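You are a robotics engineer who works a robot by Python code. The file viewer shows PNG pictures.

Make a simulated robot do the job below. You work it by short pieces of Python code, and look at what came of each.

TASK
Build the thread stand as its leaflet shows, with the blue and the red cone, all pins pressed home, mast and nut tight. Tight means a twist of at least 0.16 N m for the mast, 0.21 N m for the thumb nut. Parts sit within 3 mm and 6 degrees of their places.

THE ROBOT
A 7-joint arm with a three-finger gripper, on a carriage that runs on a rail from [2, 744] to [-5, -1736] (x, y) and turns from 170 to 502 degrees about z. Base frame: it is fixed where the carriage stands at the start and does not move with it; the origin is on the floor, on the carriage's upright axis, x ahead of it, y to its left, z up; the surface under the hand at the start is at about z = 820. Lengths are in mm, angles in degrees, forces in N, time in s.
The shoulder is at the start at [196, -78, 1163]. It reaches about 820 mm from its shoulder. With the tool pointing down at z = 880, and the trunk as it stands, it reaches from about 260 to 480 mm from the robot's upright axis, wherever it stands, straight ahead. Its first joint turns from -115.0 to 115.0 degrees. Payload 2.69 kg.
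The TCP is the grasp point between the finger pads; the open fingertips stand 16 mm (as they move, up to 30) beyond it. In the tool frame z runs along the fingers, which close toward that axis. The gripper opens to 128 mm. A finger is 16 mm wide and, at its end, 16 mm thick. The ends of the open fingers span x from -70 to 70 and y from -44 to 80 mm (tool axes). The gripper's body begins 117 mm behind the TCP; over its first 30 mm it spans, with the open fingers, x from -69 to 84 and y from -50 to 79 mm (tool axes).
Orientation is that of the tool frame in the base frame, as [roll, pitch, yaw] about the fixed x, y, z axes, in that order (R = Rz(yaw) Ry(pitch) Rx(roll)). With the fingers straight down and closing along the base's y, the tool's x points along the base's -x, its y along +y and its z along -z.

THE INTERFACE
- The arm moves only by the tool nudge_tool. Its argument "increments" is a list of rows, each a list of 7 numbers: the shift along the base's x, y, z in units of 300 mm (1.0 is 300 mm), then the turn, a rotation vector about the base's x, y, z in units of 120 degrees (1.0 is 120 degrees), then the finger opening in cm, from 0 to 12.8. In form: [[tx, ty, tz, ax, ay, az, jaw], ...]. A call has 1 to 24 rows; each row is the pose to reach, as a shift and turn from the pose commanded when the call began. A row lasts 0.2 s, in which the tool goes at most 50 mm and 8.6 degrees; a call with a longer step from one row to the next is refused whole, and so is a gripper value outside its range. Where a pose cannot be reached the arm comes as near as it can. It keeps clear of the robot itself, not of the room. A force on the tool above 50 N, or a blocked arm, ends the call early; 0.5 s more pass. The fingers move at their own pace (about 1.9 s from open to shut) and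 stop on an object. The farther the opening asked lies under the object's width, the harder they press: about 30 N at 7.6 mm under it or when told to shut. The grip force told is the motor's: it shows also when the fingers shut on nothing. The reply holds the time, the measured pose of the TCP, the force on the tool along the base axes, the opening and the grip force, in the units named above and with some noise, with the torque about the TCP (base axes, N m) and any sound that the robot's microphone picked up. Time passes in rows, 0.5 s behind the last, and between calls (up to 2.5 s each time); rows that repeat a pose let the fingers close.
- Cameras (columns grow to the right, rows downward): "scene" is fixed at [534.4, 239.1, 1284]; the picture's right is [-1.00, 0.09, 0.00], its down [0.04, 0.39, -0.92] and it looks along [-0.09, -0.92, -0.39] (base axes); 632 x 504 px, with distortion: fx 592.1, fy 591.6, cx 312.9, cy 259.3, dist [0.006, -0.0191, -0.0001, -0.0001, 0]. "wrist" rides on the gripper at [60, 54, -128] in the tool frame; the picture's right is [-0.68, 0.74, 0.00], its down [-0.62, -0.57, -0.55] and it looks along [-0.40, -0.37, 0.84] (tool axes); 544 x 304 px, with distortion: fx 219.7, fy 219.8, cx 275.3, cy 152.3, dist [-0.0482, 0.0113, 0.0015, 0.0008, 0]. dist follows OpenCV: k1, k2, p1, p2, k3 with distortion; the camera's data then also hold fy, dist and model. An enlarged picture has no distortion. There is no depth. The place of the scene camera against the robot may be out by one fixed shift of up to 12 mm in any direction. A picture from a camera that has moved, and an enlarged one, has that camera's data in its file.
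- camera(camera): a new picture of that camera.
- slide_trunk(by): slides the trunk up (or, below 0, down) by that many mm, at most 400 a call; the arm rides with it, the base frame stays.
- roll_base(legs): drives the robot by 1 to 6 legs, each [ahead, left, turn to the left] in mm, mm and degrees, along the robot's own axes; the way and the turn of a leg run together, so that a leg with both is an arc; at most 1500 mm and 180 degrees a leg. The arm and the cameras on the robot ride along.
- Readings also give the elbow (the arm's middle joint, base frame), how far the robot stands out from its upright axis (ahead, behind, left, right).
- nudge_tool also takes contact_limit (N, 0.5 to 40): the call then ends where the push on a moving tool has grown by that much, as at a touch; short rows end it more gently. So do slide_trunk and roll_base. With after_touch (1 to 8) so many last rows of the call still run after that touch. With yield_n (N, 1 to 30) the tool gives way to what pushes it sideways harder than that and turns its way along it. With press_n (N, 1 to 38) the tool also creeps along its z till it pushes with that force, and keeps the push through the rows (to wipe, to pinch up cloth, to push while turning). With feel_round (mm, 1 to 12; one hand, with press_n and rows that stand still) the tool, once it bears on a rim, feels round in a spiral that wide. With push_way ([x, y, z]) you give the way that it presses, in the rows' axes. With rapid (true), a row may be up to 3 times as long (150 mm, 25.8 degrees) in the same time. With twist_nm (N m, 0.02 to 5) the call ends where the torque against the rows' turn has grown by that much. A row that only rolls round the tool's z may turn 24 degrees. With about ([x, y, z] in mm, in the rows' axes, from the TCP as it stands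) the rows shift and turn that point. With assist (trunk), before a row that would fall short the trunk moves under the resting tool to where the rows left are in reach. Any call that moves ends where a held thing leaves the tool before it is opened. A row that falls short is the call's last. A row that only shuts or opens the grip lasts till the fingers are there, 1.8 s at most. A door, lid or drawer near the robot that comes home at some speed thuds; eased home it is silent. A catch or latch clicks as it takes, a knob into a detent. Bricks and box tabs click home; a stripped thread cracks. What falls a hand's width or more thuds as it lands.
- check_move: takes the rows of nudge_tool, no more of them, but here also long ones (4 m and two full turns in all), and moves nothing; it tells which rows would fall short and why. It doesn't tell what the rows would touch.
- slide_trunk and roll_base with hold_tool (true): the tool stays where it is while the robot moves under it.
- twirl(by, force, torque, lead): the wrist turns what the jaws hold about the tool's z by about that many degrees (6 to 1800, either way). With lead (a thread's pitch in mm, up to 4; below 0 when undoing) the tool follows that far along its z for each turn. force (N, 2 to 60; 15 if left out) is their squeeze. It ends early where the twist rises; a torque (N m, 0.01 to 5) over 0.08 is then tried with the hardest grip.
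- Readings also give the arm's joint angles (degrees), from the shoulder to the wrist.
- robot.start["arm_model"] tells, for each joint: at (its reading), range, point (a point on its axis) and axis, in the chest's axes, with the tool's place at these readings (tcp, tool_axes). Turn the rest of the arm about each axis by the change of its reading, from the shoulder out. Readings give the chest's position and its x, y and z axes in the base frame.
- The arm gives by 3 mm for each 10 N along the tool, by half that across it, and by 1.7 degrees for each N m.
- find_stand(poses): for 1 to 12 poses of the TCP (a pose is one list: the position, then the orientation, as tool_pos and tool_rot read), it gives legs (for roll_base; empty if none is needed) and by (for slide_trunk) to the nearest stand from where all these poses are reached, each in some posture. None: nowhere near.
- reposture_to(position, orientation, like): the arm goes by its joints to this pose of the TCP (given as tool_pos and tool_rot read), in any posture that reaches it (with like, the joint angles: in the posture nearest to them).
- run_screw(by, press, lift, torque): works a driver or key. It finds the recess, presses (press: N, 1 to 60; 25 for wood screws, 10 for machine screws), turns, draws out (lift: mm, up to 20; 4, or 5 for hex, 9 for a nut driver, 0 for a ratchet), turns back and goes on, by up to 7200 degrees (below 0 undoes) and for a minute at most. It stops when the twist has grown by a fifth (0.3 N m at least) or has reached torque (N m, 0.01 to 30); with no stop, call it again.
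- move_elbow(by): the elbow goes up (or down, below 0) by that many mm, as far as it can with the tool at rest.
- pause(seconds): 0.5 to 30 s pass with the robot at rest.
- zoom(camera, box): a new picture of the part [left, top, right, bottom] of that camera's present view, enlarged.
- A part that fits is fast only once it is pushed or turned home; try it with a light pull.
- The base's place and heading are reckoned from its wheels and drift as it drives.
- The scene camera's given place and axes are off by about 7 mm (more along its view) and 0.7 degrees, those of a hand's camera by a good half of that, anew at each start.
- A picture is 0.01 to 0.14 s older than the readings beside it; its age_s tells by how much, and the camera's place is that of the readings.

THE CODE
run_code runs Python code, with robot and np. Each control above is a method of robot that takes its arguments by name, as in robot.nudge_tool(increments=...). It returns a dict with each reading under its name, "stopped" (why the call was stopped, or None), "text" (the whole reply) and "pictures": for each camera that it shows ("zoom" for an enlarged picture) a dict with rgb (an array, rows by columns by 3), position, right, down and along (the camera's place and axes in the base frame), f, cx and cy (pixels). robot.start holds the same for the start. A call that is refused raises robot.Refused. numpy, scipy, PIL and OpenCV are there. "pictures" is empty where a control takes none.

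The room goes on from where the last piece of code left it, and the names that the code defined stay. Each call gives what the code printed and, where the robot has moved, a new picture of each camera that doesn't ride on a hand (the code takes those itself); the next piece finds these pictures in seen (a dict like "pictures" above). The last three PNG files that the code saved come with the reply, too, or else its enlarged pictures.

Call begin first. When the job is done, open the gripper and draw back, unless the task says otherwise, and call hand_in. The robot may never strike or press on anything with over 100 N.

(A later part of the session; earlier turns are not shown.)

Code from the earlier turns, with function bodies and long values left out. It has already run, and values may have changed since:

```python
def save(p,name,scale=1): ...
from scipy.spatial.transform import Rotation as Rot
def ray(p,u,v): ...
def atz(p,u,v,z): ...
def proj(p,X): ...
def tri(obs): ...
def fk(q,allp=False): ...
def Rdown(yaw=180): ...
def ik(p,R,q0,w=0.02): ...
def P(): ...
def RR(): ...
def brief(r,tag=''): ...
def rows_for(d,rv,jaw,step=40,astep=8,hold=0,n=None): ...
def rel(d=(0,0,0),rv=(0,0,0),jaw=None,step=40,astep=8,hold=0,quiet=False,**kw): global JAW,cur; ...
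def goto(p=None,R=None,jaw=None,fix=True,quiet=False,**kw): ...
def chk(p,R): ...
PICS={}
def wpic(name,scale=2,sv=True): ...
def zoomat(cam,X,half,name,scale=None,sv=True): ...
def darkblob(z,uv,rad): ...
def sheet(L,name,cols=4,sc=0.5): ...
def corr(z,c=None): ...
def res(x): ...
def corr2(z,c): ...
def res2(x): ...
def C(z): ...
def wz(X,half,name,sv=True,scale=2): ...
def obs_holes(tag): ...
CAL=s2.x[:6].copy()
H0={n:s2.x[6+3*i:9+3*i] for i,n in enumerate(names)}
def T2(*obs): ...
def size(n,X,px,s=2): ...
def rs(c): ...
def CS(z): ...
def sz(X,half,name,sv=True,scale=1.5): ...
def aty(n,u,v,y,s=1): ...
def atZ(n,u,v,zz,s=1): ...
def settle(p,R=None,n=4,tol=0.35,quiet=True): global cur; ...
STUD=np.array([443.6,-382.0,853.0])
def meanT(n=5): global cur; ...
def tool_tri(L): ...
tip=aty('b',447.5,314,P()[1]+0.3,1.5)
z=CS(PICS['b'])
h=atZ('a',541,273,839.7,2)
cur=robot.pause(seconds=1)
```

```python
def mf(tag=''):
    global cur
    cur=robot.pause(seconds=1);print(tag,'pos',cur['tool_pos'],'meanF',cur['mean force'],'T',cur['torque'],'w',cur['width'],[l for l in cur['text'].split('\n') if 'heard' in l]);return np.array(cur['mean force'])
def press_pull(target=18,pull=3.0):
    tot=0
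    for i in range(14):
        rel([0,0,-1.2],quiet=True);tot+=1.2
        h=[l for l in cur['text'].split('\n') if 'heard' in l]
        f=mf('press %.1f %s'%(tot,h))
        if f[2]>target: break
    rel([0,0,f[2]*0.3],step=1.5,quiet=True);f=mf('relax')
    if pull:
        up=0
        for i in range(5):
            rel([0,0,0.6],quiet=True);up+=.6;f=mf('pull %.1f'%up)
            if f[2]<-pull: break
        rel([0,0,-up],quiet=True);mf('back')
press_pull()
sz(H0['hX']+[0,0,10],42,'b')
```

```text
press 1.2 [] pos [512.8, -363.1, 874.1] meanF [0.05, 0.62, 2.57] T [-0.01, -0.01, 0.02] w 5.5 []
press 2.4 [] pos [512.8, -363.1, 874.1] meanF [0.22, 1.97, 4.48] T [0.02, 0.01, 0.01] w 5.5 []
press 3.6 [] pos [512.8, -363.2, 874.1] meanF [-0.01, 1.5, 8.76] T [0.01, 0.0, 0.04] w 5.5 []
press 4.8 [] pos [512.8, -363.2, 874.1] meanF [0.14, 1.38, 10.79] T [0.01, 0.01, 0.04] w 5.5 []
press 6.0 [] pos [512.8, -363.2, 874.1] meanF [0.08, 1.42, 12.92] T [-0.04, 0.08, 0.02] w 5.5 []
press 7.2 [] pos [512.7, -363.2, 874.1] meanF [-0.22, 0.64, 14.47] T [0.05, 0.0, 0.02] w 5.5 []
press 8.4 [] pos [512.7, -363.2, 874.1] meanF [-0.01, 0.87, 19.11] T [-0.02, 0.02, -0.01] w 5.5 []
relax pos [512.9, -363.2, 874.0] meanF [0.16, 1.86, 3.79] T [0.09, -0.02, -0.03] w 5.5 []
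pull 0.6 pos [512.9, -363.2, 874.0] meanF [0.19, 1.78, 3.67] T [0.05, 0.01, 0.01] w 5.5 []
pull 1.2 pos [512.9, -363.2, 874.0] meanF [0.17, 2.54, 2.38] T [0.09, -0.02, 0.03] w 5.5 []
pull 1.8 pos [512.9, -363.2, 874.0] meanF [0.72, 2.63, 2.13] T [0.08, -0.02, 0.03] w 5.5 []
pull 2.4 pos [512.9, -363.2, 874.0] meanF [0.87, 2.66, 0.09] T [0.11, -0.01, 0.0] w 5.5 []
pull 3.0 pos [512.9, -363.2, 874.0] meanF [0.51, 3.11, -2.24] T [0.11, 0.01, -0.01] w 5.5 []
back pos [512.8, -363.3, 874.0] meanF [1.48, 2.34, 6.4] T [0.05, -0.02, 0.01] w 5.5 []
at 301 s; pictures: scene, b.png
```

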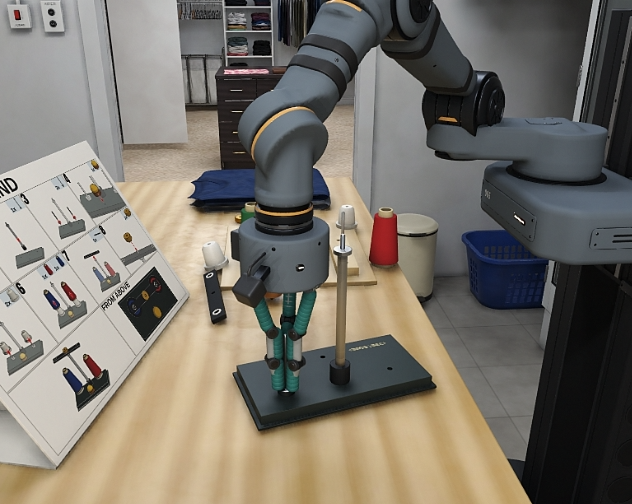

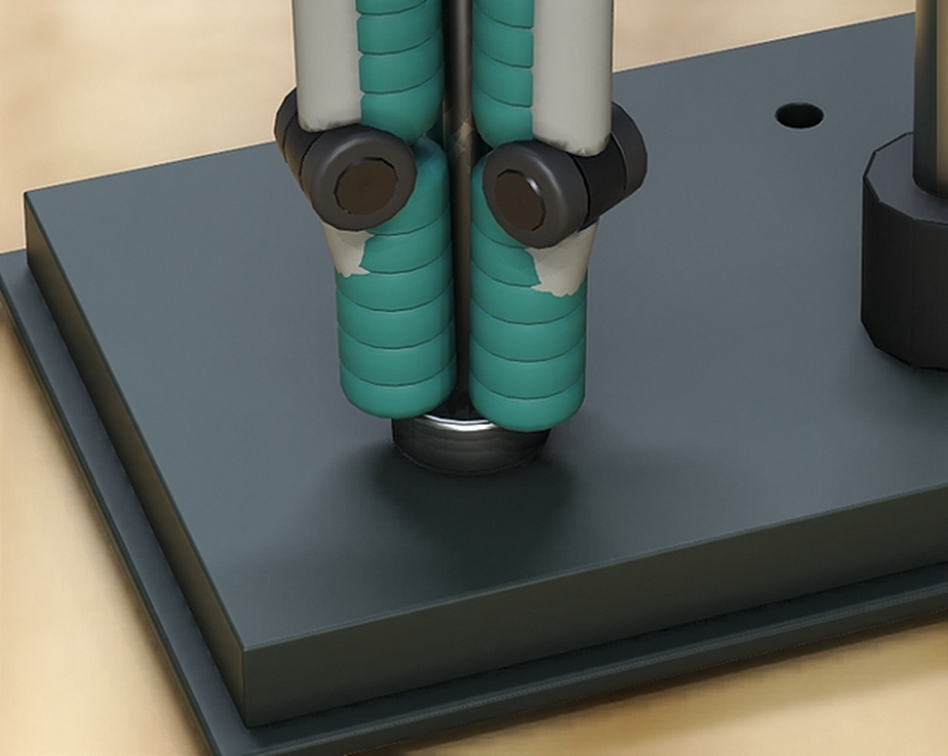

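```python
rel([0,0,2.2],quiet=True);rel(jaw=10,hold=2,quiet=True);rel([0,0,5],quiet=True);rel(jaw=24,hold=2)
rel([0,0,85],step=15)
CP=P();CR=RR()
def mv(p=None,R=None,jaw=None,d=None,quiet=False,**kw):
    global CP,CR
    if d is not None: p=CP+np.array(d,float)
    p=CP.copy() if p is None else np.array(p,float)
    if R is None: R=CR
    elif np.isscalar(R): R=Rdown(R)
    rv=np.degrees(Rot.from_matrix(R@CR.T).as_rotvec())
    rel(p-CP,rv,jaw,quiet=True,**kw)
    bad='out of reach' in cur['text']
    if cur['stopped'] or bad: CP=P();CR=R if np.degrees(Rot.from_matrix(R@RR().T).magnitude())<1 else RR()
    else: CP=p;CR=R
    e=P()-CP
    if not cur['stopped']:
        ex=[l for l in cur['text'].split('\n') if l.startswith(('heard','out of','mean force'))]
        if not quiet or bad or np.linalg.norm(e)>3.5: print('t',cur['time'],'cmd',CP,'read-cmd',e,'rot',cur['tool_rot'],'F',cur['ft_force'],'w',cur['width'],'g',cur['grasp_force'],'q',cur['joint angles'],ex)
    if bad: raise RuntimeError('out of reach')
    return cur
def Cc(z,c=None):
    o=dict(z);o['tp']=z['cp'];o['tR']=z['cR'];return corr2(o,CAL)
_wz=wz
def wz(*a,**k):
    z=_wz(*a,**k);z['cp']=CP.copy();z['cR']=CR.copy();return z
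def TC(*obs): return tri([(Cc(PICS[n]) if PICS[n].get('cam')!='scene' else CS(PICS[n]),(u+.5)/s-.5,(v+.5)/s-.5) for n,u,v,s in obs])
def atC(n,u,v,zz,s=2): return atz(Cc(PICS[n]),(u+.5)/s-.5,(v+.5)/s-.5,zz)
mv([530,-375,1000],106)
sz(H0['hX']+[0,0,35],50,'b')
mv([530,-520,1000],130)
mv([383.2,-803.3,985],180,jaw=28)
cur=robot.pause(seconds=1)
wz([383.2,-803.3,890],40,'a')
```

```text
t 304.2 pos [511.9, -363.1, 880.7] rot [179.7, -0.1, 106.1] F [-0.8, -0.5, -0.4] T [-0.02, 0.0, 0.03] w 24.1 g 0.0 q [12.4, -59.8, 50.8, 81.3, -14.9, 55.6, 106.4] 
   > mean force: [0.03, -0.2, 0.22]
   > joints allow a turn about the tool's z of: [60.0, -270.0]
 t 305.9 pos [512.0, -361.2, 966.9] rot [179.6, -0.1, 106.1] F [0.0, 0.0, -0.6] T [0.02, -0.01, 0.03] w 24.1 g 0.0 q [8.5, -55.3, 40.5, 79.1, -19.6, 70.6, 101.0] 
   > joints allow a turn about the tool's z of: [70.0, -270.0]
t 306.6 cmd [ 530. -375. 1000.] read-cmd [ 0.8 -1.5 -0.7] rot [-179.7, 0.1, 105.6] F [0.4, 0.8, -1.7] w 24.1 g 0.1 q [6.3, -49.4, 38.7, 74.4, -22.6, 79.6, 94.6] []
t 307.9 cmd [ 530. -520. 1000.] read-cmd [ 1.6 -1.1  0. ] rot [179.8, 0.1, 129.8] F [1.6, 0.6, -0.5] w 24.1 g 0.0 q [26.9, -58.5, 29.5, 91.4, -19.0, 69.3, 62.6] []
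t 310.1 cmd [ 383.2 -803.3  985. ] read-cmd [-0.6 -0.5 -3.7] rot [-179.7, 0.3, 179.9] F [0.3, 0.9, -0.4] w 28.2 g 0.0 q [65.5, -64.2, 8.9, 130.0, -12.9, 47.5, -13.4] []
at 311 s; pictures: scene, b.png, a.png
```

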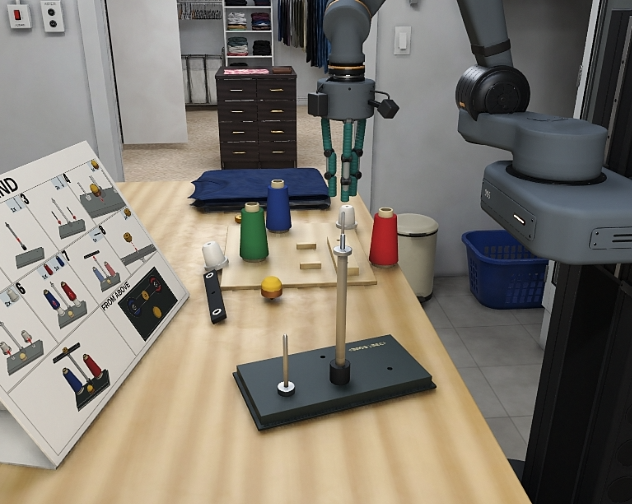

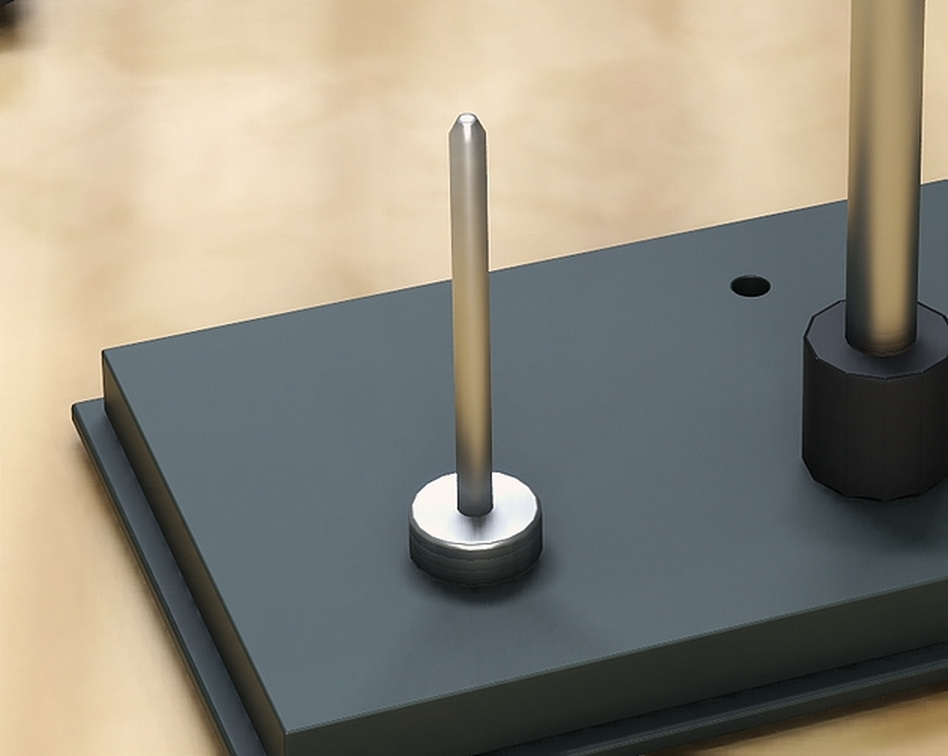

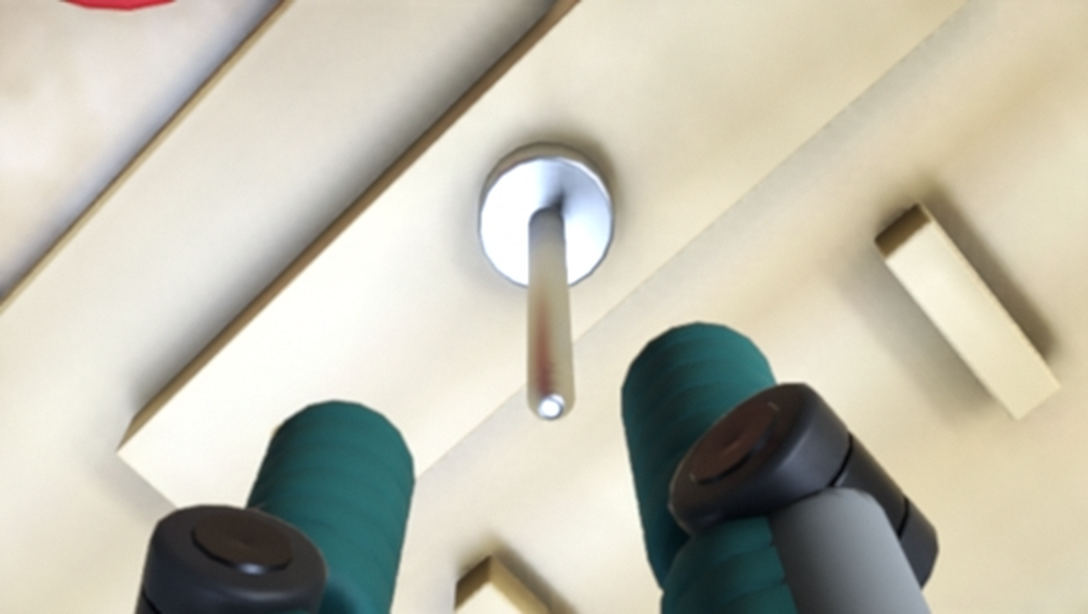

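```python
a=atC('a',546,223,852);b=atC('a',550,406,927);print(a,b)
q=(a+b)/2
mv([q[0],q[1],886],step=15)
mv(jaw=10,hold=2)
wz([q[0],q[1],852],30,'a')
mv(d=[0,0,-10],step=1,contact_limit=2.5)
mv(jaw=0,hold=3)
mv(d=[0,0,30],step=4,hold=2)
mv([390,-780,1000],180,step=25)
print(chk([345,-500,1000],270))
```

```text
[ 383.6  -801.16  852.  ] [ 384.07 -801.58  927.  ]
t 313.0 cmd [ 383.83 -801.37  886.  ] read-cmd [ 1.07 -1.63 -3.2 ] rot [-179.6, 0.2, 179.8] F [0.1, 0.0, 0.9] w 28.2 g 0.1 q [68.8, -68.8, 27.2, 134.5, -6.6, 20.9, -4.0] []
t 314.2 cmd [ 383.83 -801.37  886.  ] read-cmd [ 0.97 -1.63 -3.2 ] rot [-179.6, 0.2, 179.8] F [0.0, 0.5, -0.1] w 10.0 g 0.0 q [68.9, -68.9, 27.2, 134.6, -6.6, 20.9, -4.0] ['mean force: [-0.06, -0.01, -0.3]']
 t 315.6 pos [384.3, -804.2, 881.0] rot [-179.6, 0.2, 179.8] F [0.7, 0.3, 0.0] T [-0.06, -0.01, -0.01] w 10.0 g 0.1 q [68.9, -68.8, 27.9, 134.5, -6.4, 20.2, -3.8] STOP:stopped in row 5: the force on the tool changed by as much as was asked; the commanded pose now lies on the row's line, as far along as the tool got
   > joints allow a turn about the tool's z of: [180.0, -160.0]
   > stopped in row 5: the force on the tool changed by as much as was asked; the commanded pose now lies on the row's line, as far along as the tool got
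t 317.0 cmd [ 384.3 -804.2  881. ] read-cmd [ 0.   0.  -0.1] rot [-179.6, 0.2, 179.8] F [-0.1, -0.1, 0.3] w 7.3 g 29.3 q [68.9, -68.9, 28.0, 134.5, -6.4, 20.1, -3.8] ['mean force: [-0.04, 0.27, 0.04]']
t 319.1 cmd [ 384.3 -804.2  911. ] read-cmd [ 0.4  2.2 -0.3] rot [-179.6, 0.2, 179.8] F [-0.3, 0.0, -0.3] w 7.3 g 29.3 q [67.7, -67.6, 21.7, 134.0, -8.1, 27.9, -6.3] ['mean force: [-0.32, -0.18, -0.21]']
t 320.4 cmd [ 390. -780. 1000.] read-cmd [0.  1.8 0.8] rot [-179.6, 0.1, 179.8] F [0.4, 0.5, -0.7] w 7.3 g 29.3 q [62.0, -66.0, 6.2, 128.0, -14.7, 53.3, -9.6] []
every row is in reach
at 320 s; pictures: scene, a.png
```

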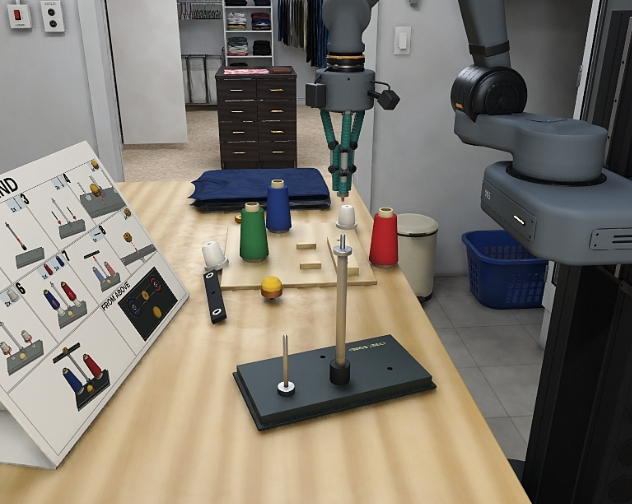

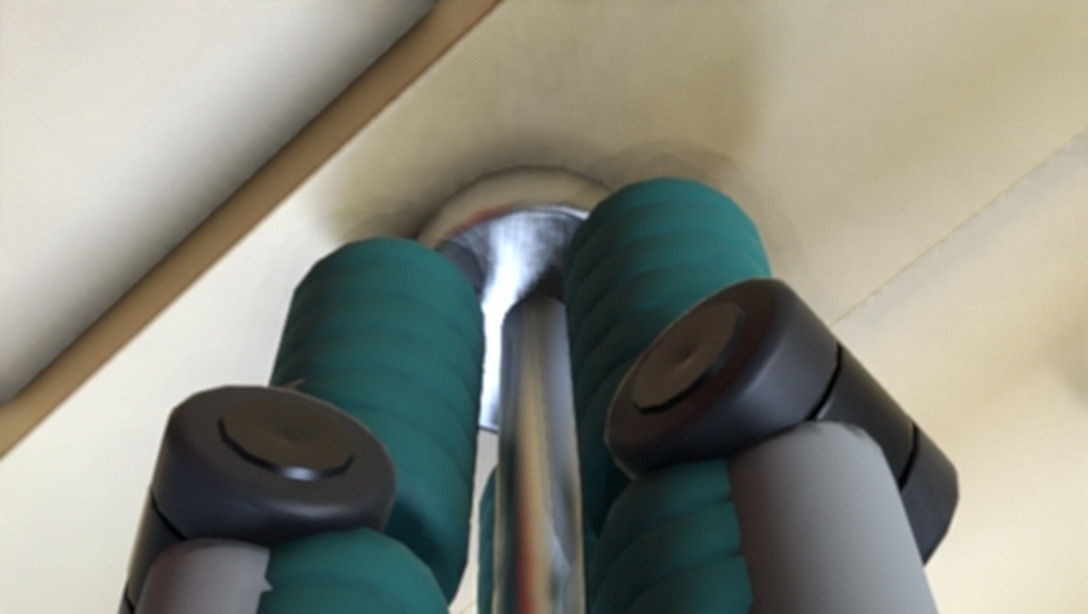

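```python
mv([375,-520,1000],270)
mv([366,-405,980],280,step=30)
mv([H0['hN'][0]-1,H0['hN'][1],912],280,step=15)
cur=robot.pause(seconds=1);brief(cur)
wz(H0['hN']+[0,0,10],30,'a');sz(H0['hN']+[0,0,40],50,'b')
```

```text
t 323.2 cmd [ 375. -520. 1000.] read-cmd [-1.2  2.4  0.3] rot [-179.7, 0.1, -90.1] F [-0.3, 0.2, -1.2] w 7.3 g 29.4 q [32.3, -82.9, 10.8, 121.2, -15.1, 55.8, -54.3] []
t 324.4 cmd [ 366. -405.  980.] read-cmd [3.2 0.2 0.5] rot [-179.8, 0.5, -80.3] F [-0.8, -0.1, -0.6] w 5.5 g 29.0 q [22.7, -84.8, 23.8, 106.4, -15.3, 57.5, -53.2] []
t 325.9 cmd [ 372.92 -401.7   912.  ] read-cmd [0.28 2.2  0.1 ] rot [-179.7, 0.3, -80.3] F [0.7, -1.2, -0.5] w 5.5 g 29.0 q [24.3, -86.0, 34.0, 108.3, -11.3, 43.3, -49.4] []
 t 326.9 pos [373.1, -399.7, 912.4] rot [-179.7, 0.3, -80.3] F [-0.3, -0.2, -0.9] T [0.0, 0.02, 0.02] w 5.5 g 28.3 q [24.3, -86.1, 34.0, 108.3, -11.3, 43.3, -49.4] 
   > mean force: [0.24, -0.1, -0.14]
at 327 s; pictures: scene, a.png, b.png
```

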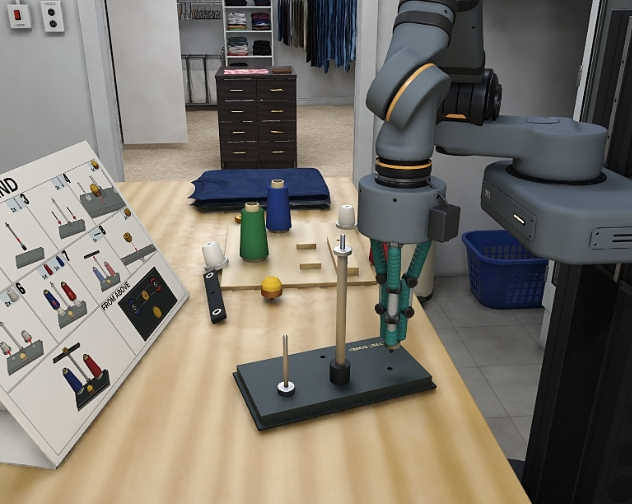

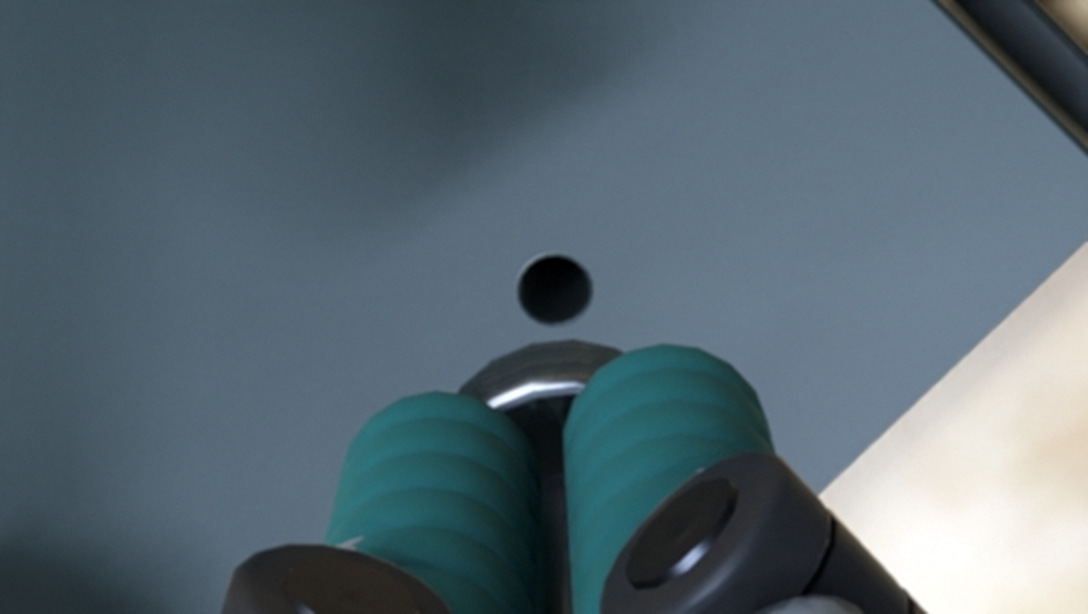

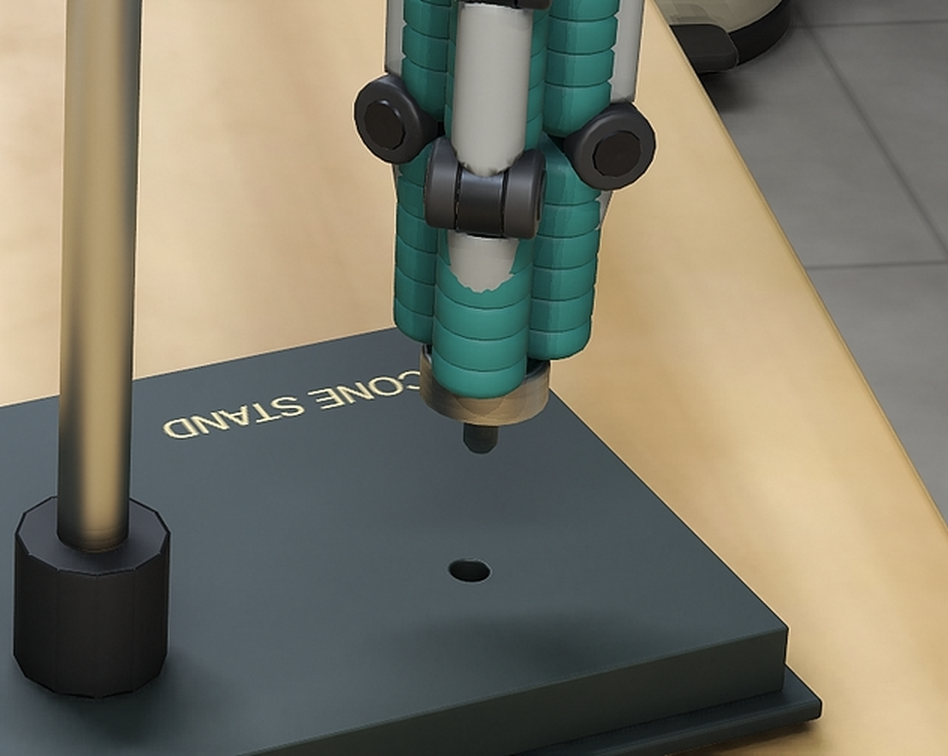

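```python
h=atZ('a',555,289,839.7,2);tip=P()+RR()@[0,0,46.8];print('hole',h,'tip',tip)
CR=Rot.from_euler('xyz',[-179.7,0.25,-80.2],degrees=True).as_matrix()
d=h-P();mv(CP+[d[0],d[1],-21],280,step=6,hold=2)
cur=robot.pause(seconds=1);brief(cur)
wz(H0['hN']+[0,0,10],30,'a');sz(H0['hN']+[0,0,10],42,'b')
```

```text
hole [ 373.8  -399.88  839.7 ] tip [ 373.3  -399.42  865.6 ]
t 328.2 cmd [ 373.62 -401.88  891.  ] read-cmd [ 0.28  1.38 -0.2 ] rot [-180.0, -0.2, -79.8] F [0.3, 1.0, -0.6] w 5.5 g 29.1 q [24.3, -86.1, 37.4, 108.2, -10.7, 40.0, -48.5] ['mean force: [0.18, 0.24, -0.51]']
 t 329.2 pos [374.0, -400.4, 890.8] rot [-180.0, -0.2, -79.8] F [-0.1, -0.8, -0.5] T [0.0, 0.0, 0.03] w 5.5 g 28.7 q [24.3, -86.1, 37.4, 108.2, -10.7, 40.0, -48.5] 
   > mean force: [-0.03, 0.21, -0.62]
at 329 s; pictures: scene, a.png, b.png
```

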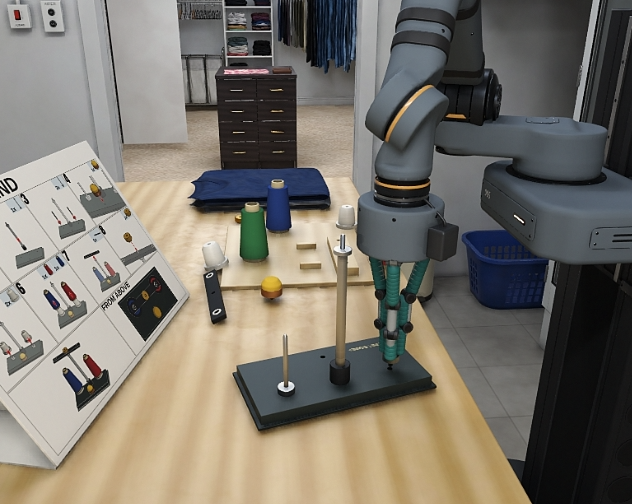

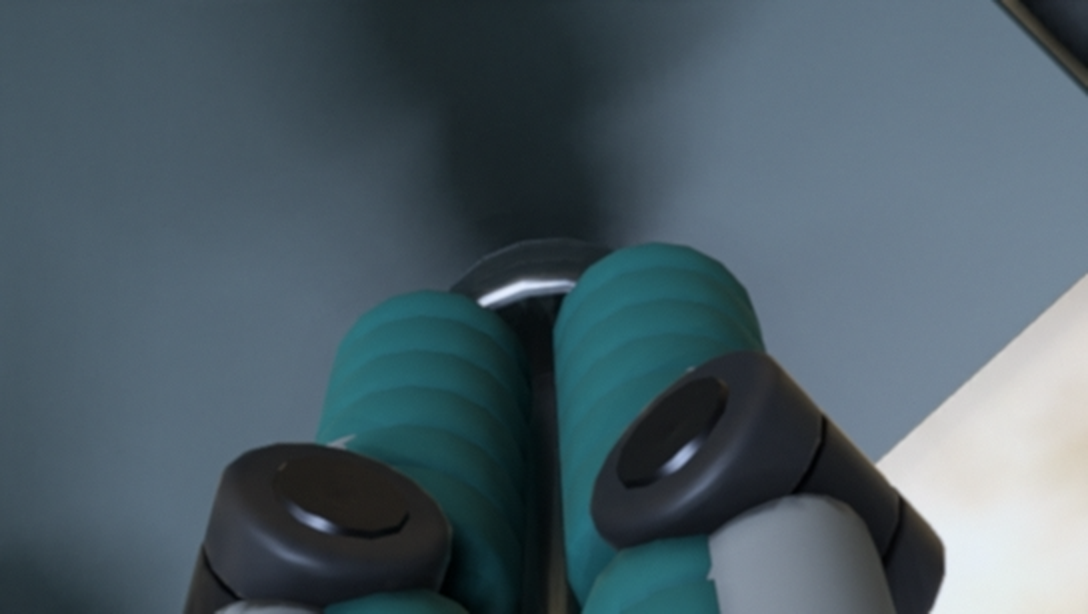

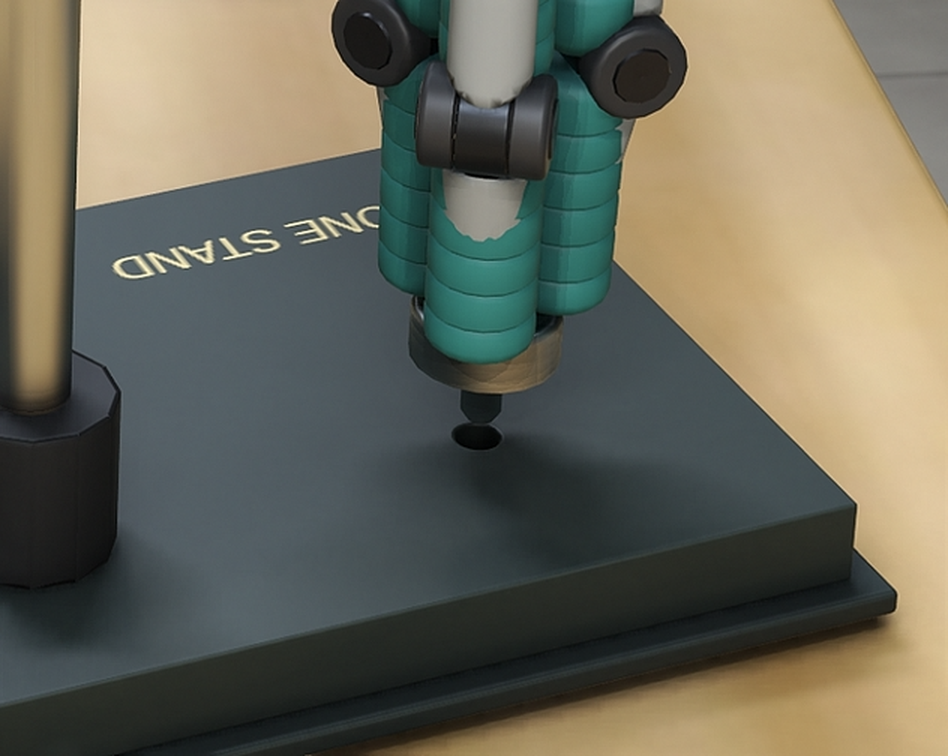

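```python
mv(d=[0.3,0,0],quiet=True)
mv(d=[0,0,-15],step=1,contact_limit=6)
mf()
sz(H0['hN']+[0,0,10],42,'b')
```

```text
t 332.8 cmd [ 373.92 -401.88  876.  ] read-cmd [0.38 0.28 0.6 ] rot [-179.9, -0.2, -79.7] F [1.7, -0.6, -0.2] w 5.5 g 28.8 q [24.7, -86.6, 39.6, 108.5, -10.1, 37.2, -47.7] ['heard: snap']
 pos [373.8, -401.7, 875.1] meanF [1.52, -0.73, -1.28] T [0.01, -0.04, 0.0] w 5.5 []
at 334 s; pictures: scene, b.png
```

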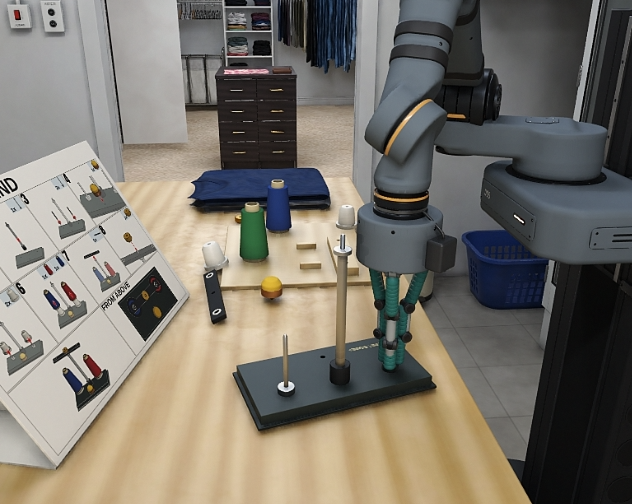

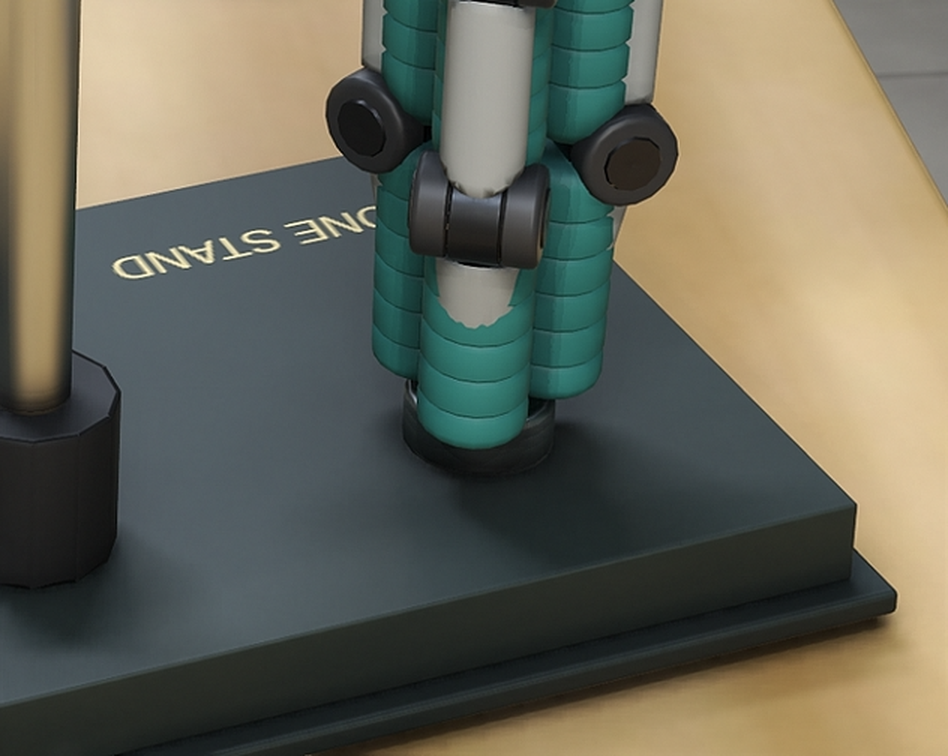

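```python
mv(d=[0,0,-4],step=1,quiet=True);mf('press')
mv(d=[0,0,-4],step=1,quiet=True);mf('press')
mv(d=[0,0,9],step=1.5,quiet=True);mf('pull')
mv(d=[0,0,-1.5],quiet=True);mf('rest')
mv(jaw=10,hold=2,quiet=True);mv(d=[0,0,5],quiet=True);mv(jaw=24,hold=2,quiet=True)
mv(d=[0,0,88],step=15)
mv([365,-420,1000],280)
mv([400,-560,1000],270,jaw=70)
CU=np.array([523,-658.4,850.])
mv([CU[0],CU[1],950],270)
cur=robot.pause(seconds=1)
wz(CU,30,'cu1');sz(H0['hN']+[0,0,35],50,'b')
mv([CU[0],CU[1],950],180);cur=robot.pause(seconds=1)
wz(CU,30,'cu2')
```

```text
press pos [373.8, -401.7, 875.1] meanF [0.53, -1.27, 7.62] T [-0.06, 0.0, 0.0] w 5.5 []
t 336.5 cmd [ 373.92 -401.88  868.  ] read-cmd [-0.12  0.18  7.1 ] rot [-179.8, -0.2, -79.9] F [0.2, -4.2, 17.5] w 5.5 g 28.4 q [24.6, -86.3, 39.9, 108.2, -10.0, 37.1, -47.7] []
press pos [373.8, -401.7, 875.1] meanF [0.66, -4.35, 18.09] T [-0.1, 0.06, 0.01] w 5.5 []
pull pos [373.9, -401.7, 875.1] meanF [-0.09, -0.44, -3.81] T [-0.01, 0.03, 0.0] w 5.5 []
rest pos [373.8, -401.7, 875.1] meanF [-0.26, -0.27, -0.45] T [0.01, 0.02, 0.05] w 5.5 []
t 345.6 cmd [ 373.92 -401.88  968.5 ] read-cmd [0.58 2.18 0.5 ] rot [-179.9, -0.1, -79.8] F [-0.5, 1.2, 0.9] w 24.1 g 0.1 q [20.4, -82.1, 25.7, 106.7, -15.0, 55.6, -53.3] []
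t 346.4 cmd [ 365. -420. 1000.] read-cmd [0.  3.  0.7] rot [-179.9, -0.1, -79.8] F [-0.4, -1.4, -0.4] w 24.1 g 0.0 q [20.9, -82.6, 19.3, 108.4, -16.7, 61.2, -55.1] []
t 347.8 cmd [ 400. -560. 1000.] read-cmd [1.5 1.8 1.1] rot [180.0, -0.1, -90.0] F [0.5, 0.5, 1.5] w 69.8 g 0.0 q [36.8, -77.9, 11.5, 120.2, -15.0, 56.3, -63.9] []
t 349.4 cmd [ 523.  -658.4  950. ] read-cmd [-0.8 -1.  -1.9] rot [180.0, -0.1, -90.0] F [0.0, 0.2, -0.4] w 70.4 g 0.0 q [44.2, -60.9, 30.4, 103.8, -14.3, 53.5, -87.5] []
t 353.2 cmd [ 523.  -658.4  950. ] read-cmd [1.4 1.5 0.2] rot [-180.0, -0.4, 179.7] F [0.3, -0.2, 0.4] w 70.5 g 0.0 q [39.2, -55.0, 28.8, 106.4, -13.7, 52.5, 1.9] []
at 354 s; pictures: scene, cu1.png, b.png, cu2.png
```

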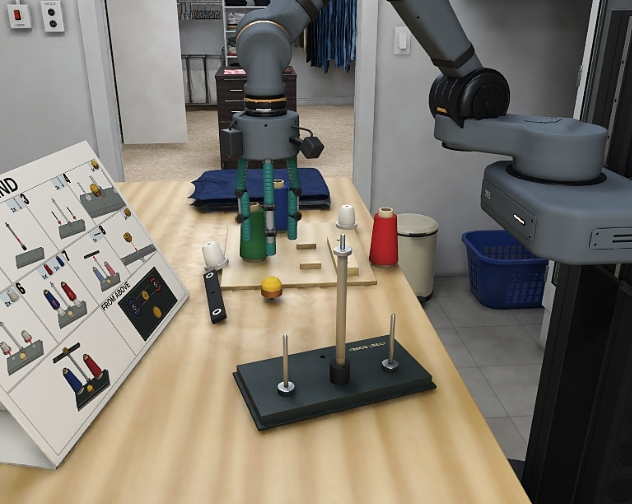

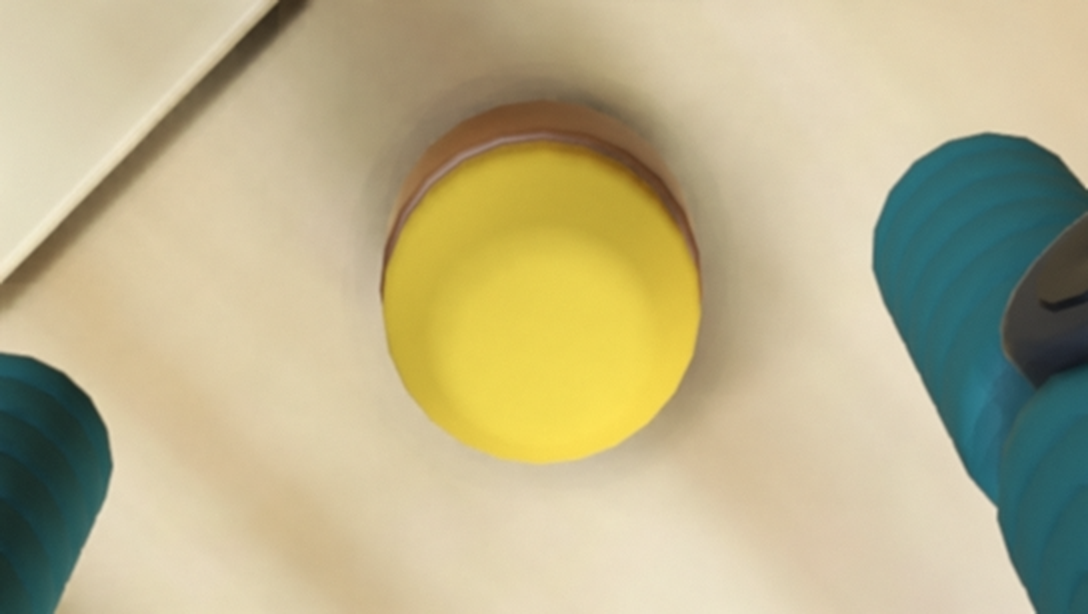

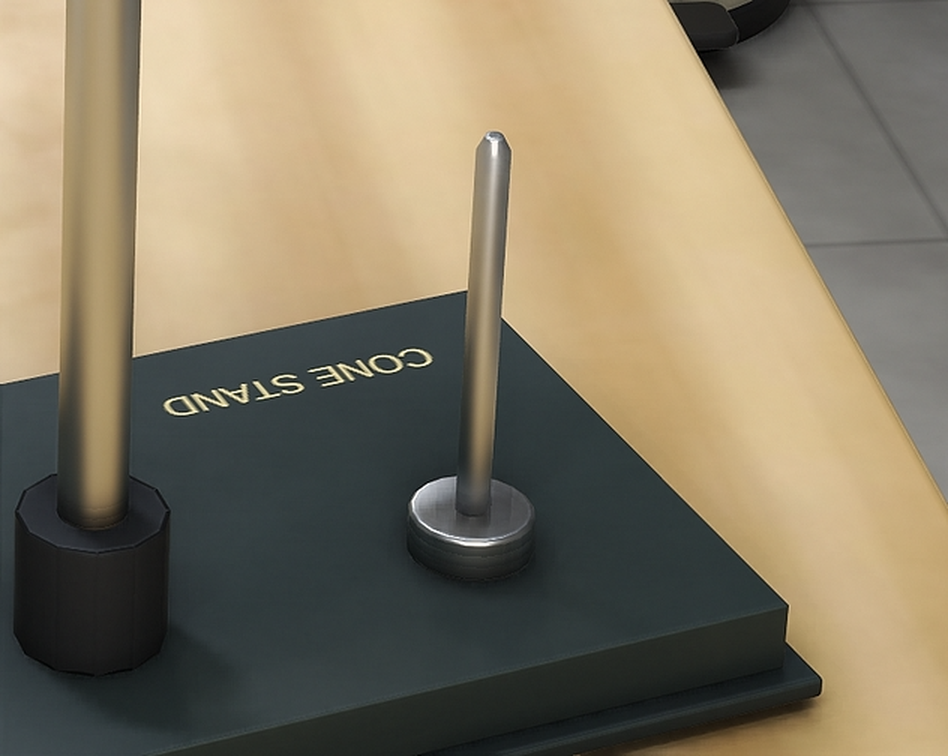

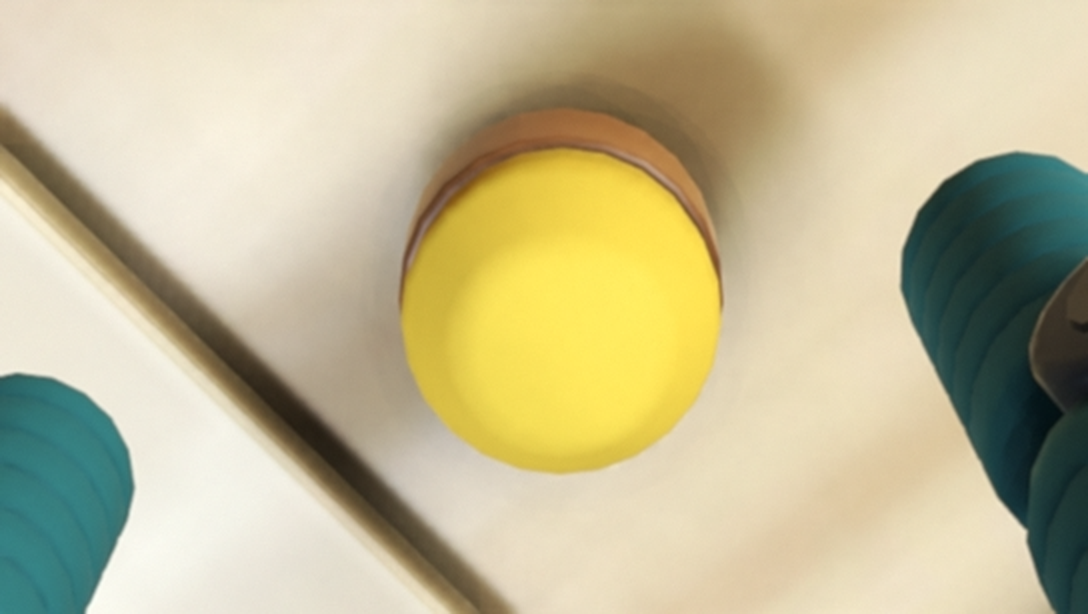

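```python
a=TC(('cu1',540.5,290,2),('cu2',561.5,301,2));print(a,T2(('cu1',540.5,290,2),('cu2',561.5,301,2)),size('cu1',a[0],320))
print(atC('cu1',540.5,290,843),atC('cu2',561.5,301,843))
sz(CU+[0,0,-8],30,'a')
sz(CP+[0,0,170],60,'b')
```

```text
(array([ 522.63, -657.93,  848.52]), array([0.25, 0.25])) (array([ 524.27, -658.12,  841.53]), array([0.58, 0.58])) 34.862688978847764
[ 524.13 -656.52  843.  ] [ 523.73 -659.15  843.  ]
at 354 s; pictures: a.png, b.png
```

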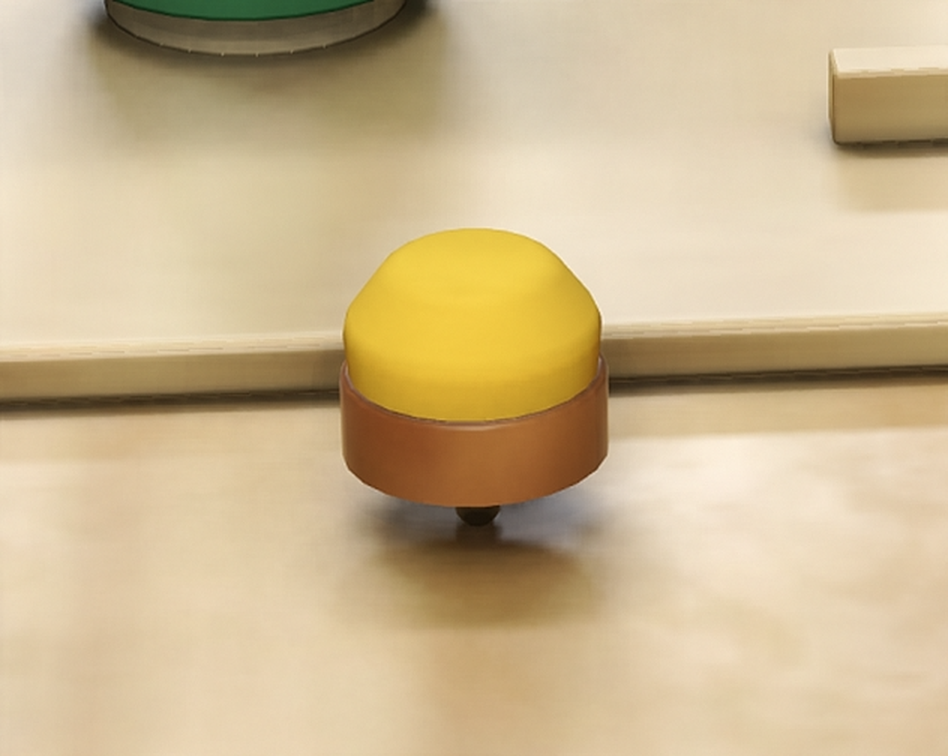

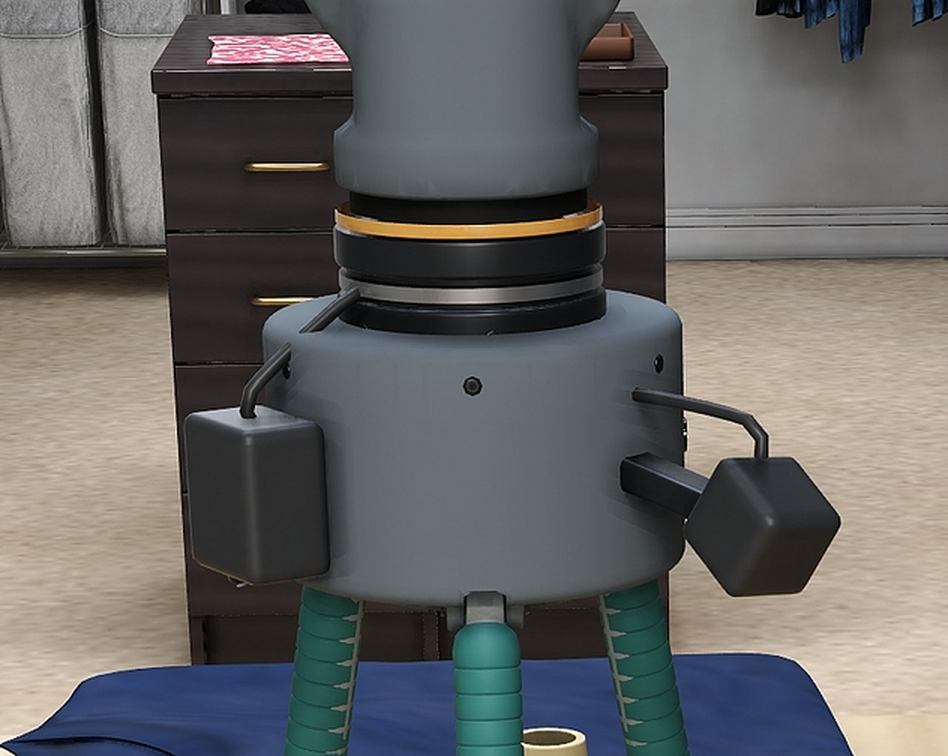

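```python
print('body dia',size('b',CP+[0,0,165],683-263,1.5))
print('cup dia',size('a',[523.5,-658,840],608-341,1.5))
y0=-658
print('cup bottom',aty('a',476,505,y0+18,1.5),'cup top',aty('a',476,424,y0+18,1.5),'yellow shoulder',aty('a',474,368,y0+17,1.5),'top back',aty('a',474,229,y0-11,1.5),'peg',aty('a',477,526,y0+1.5,1.5))
u=H0['hF'][:2]-STUD[:2];print(np.linalg.norm(u));UF=np.r_[u/np.linalg.norm(u),0]
def leanR(yaw,deg,u):  # the hand leans toward u
    return Rot.from_rotvec(np.radians(deg)*np.cross([0,0,1],u)).as_matrix()@Rdown(yaw)
R=leanR(345,3,UF);print(R[:,2],R[:,1])
print(chk([459,-438,873],R))
```

```text
body dia 101.85102246338981
cup dia 36.20222494616849
cup bottom [ 523.9  -640.    832.73] cup top [ 523.53 -640.    844.75] yellow shoulder [ 523.52 -641.    852.54] top back [ 522.48 -669.    860.03] peg [ 523.64 -656.5   821.24]
58.269347986110105
[-0.01  0.05 -1.  ] [-0.26 -0.96 -0.05]
every row is in reach
at 354 s; pictures: scene
```

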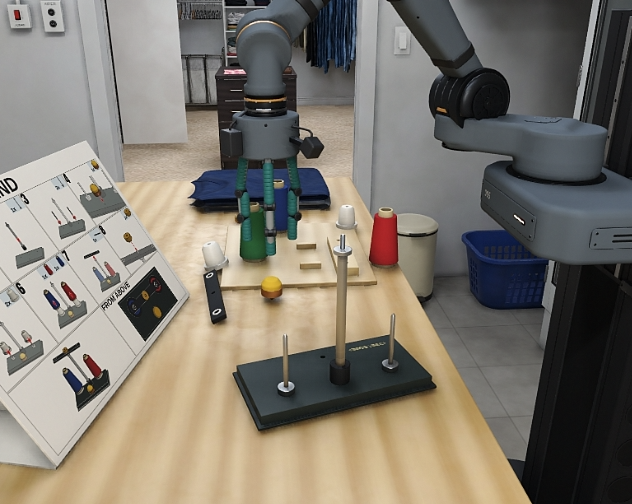

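```python
RINS=leanR(345,3,UF)
RPK=Rot.from_euler('z',-60,degrees=True).as_matrix()@RINS
CUc=np.array([523.8,-657.9,838.7])
mv(CUc-RPK[:,2]*80,RPK,jaw=54)
mv(CUc-RPK[:,2]*26,RPK,step=8,hold=2)
cur=robot.pause(seconds=1);brief(cur)
wz(CUc,35,'a');sz(CUc+[0,0,8],30,'b')
```

```text
t 357.4 cmd [ 520.87 -660.89  918.59] read-cmd [-1.07  0.79  0.21] rot [-177.6, 1.2, -74.6] F [-0.1, 0.4, -0.6] w 54.2 g 0.1 q [47.1, -63.2, 33.1, 108.0, -8.8, 42.3, -102.0] []
t 359.2 cmd [ 522.85 -658.87  864.66] read-cmd [ 0.85  0.07 -0.56] rot [-177.6, 1.4, -74.9] F [0.7, 0.3, -1.2] w 54.2 g 0.0 q [47.4, -64.0, 41.5, 108.3, -5.5, 32.2, -99.2] ['mean force: [0.53, -0.24, -0.21]']
 t 360.2 pos [523.7, -658.7, 864.1] rot [-177.6, 1.4, -74.9] F [-0.7, 0.2, -0.2] T [0.0, 0.0, -0.02] w 54.4 g 0.1 q [47.4, -64.0, 41.5, 108.3, -5.5, 32.2, -99.2] 
   > mean force: [0.15, -0.12, -0.03]
at 360 s; pictures: scene, a.png, b.png
```

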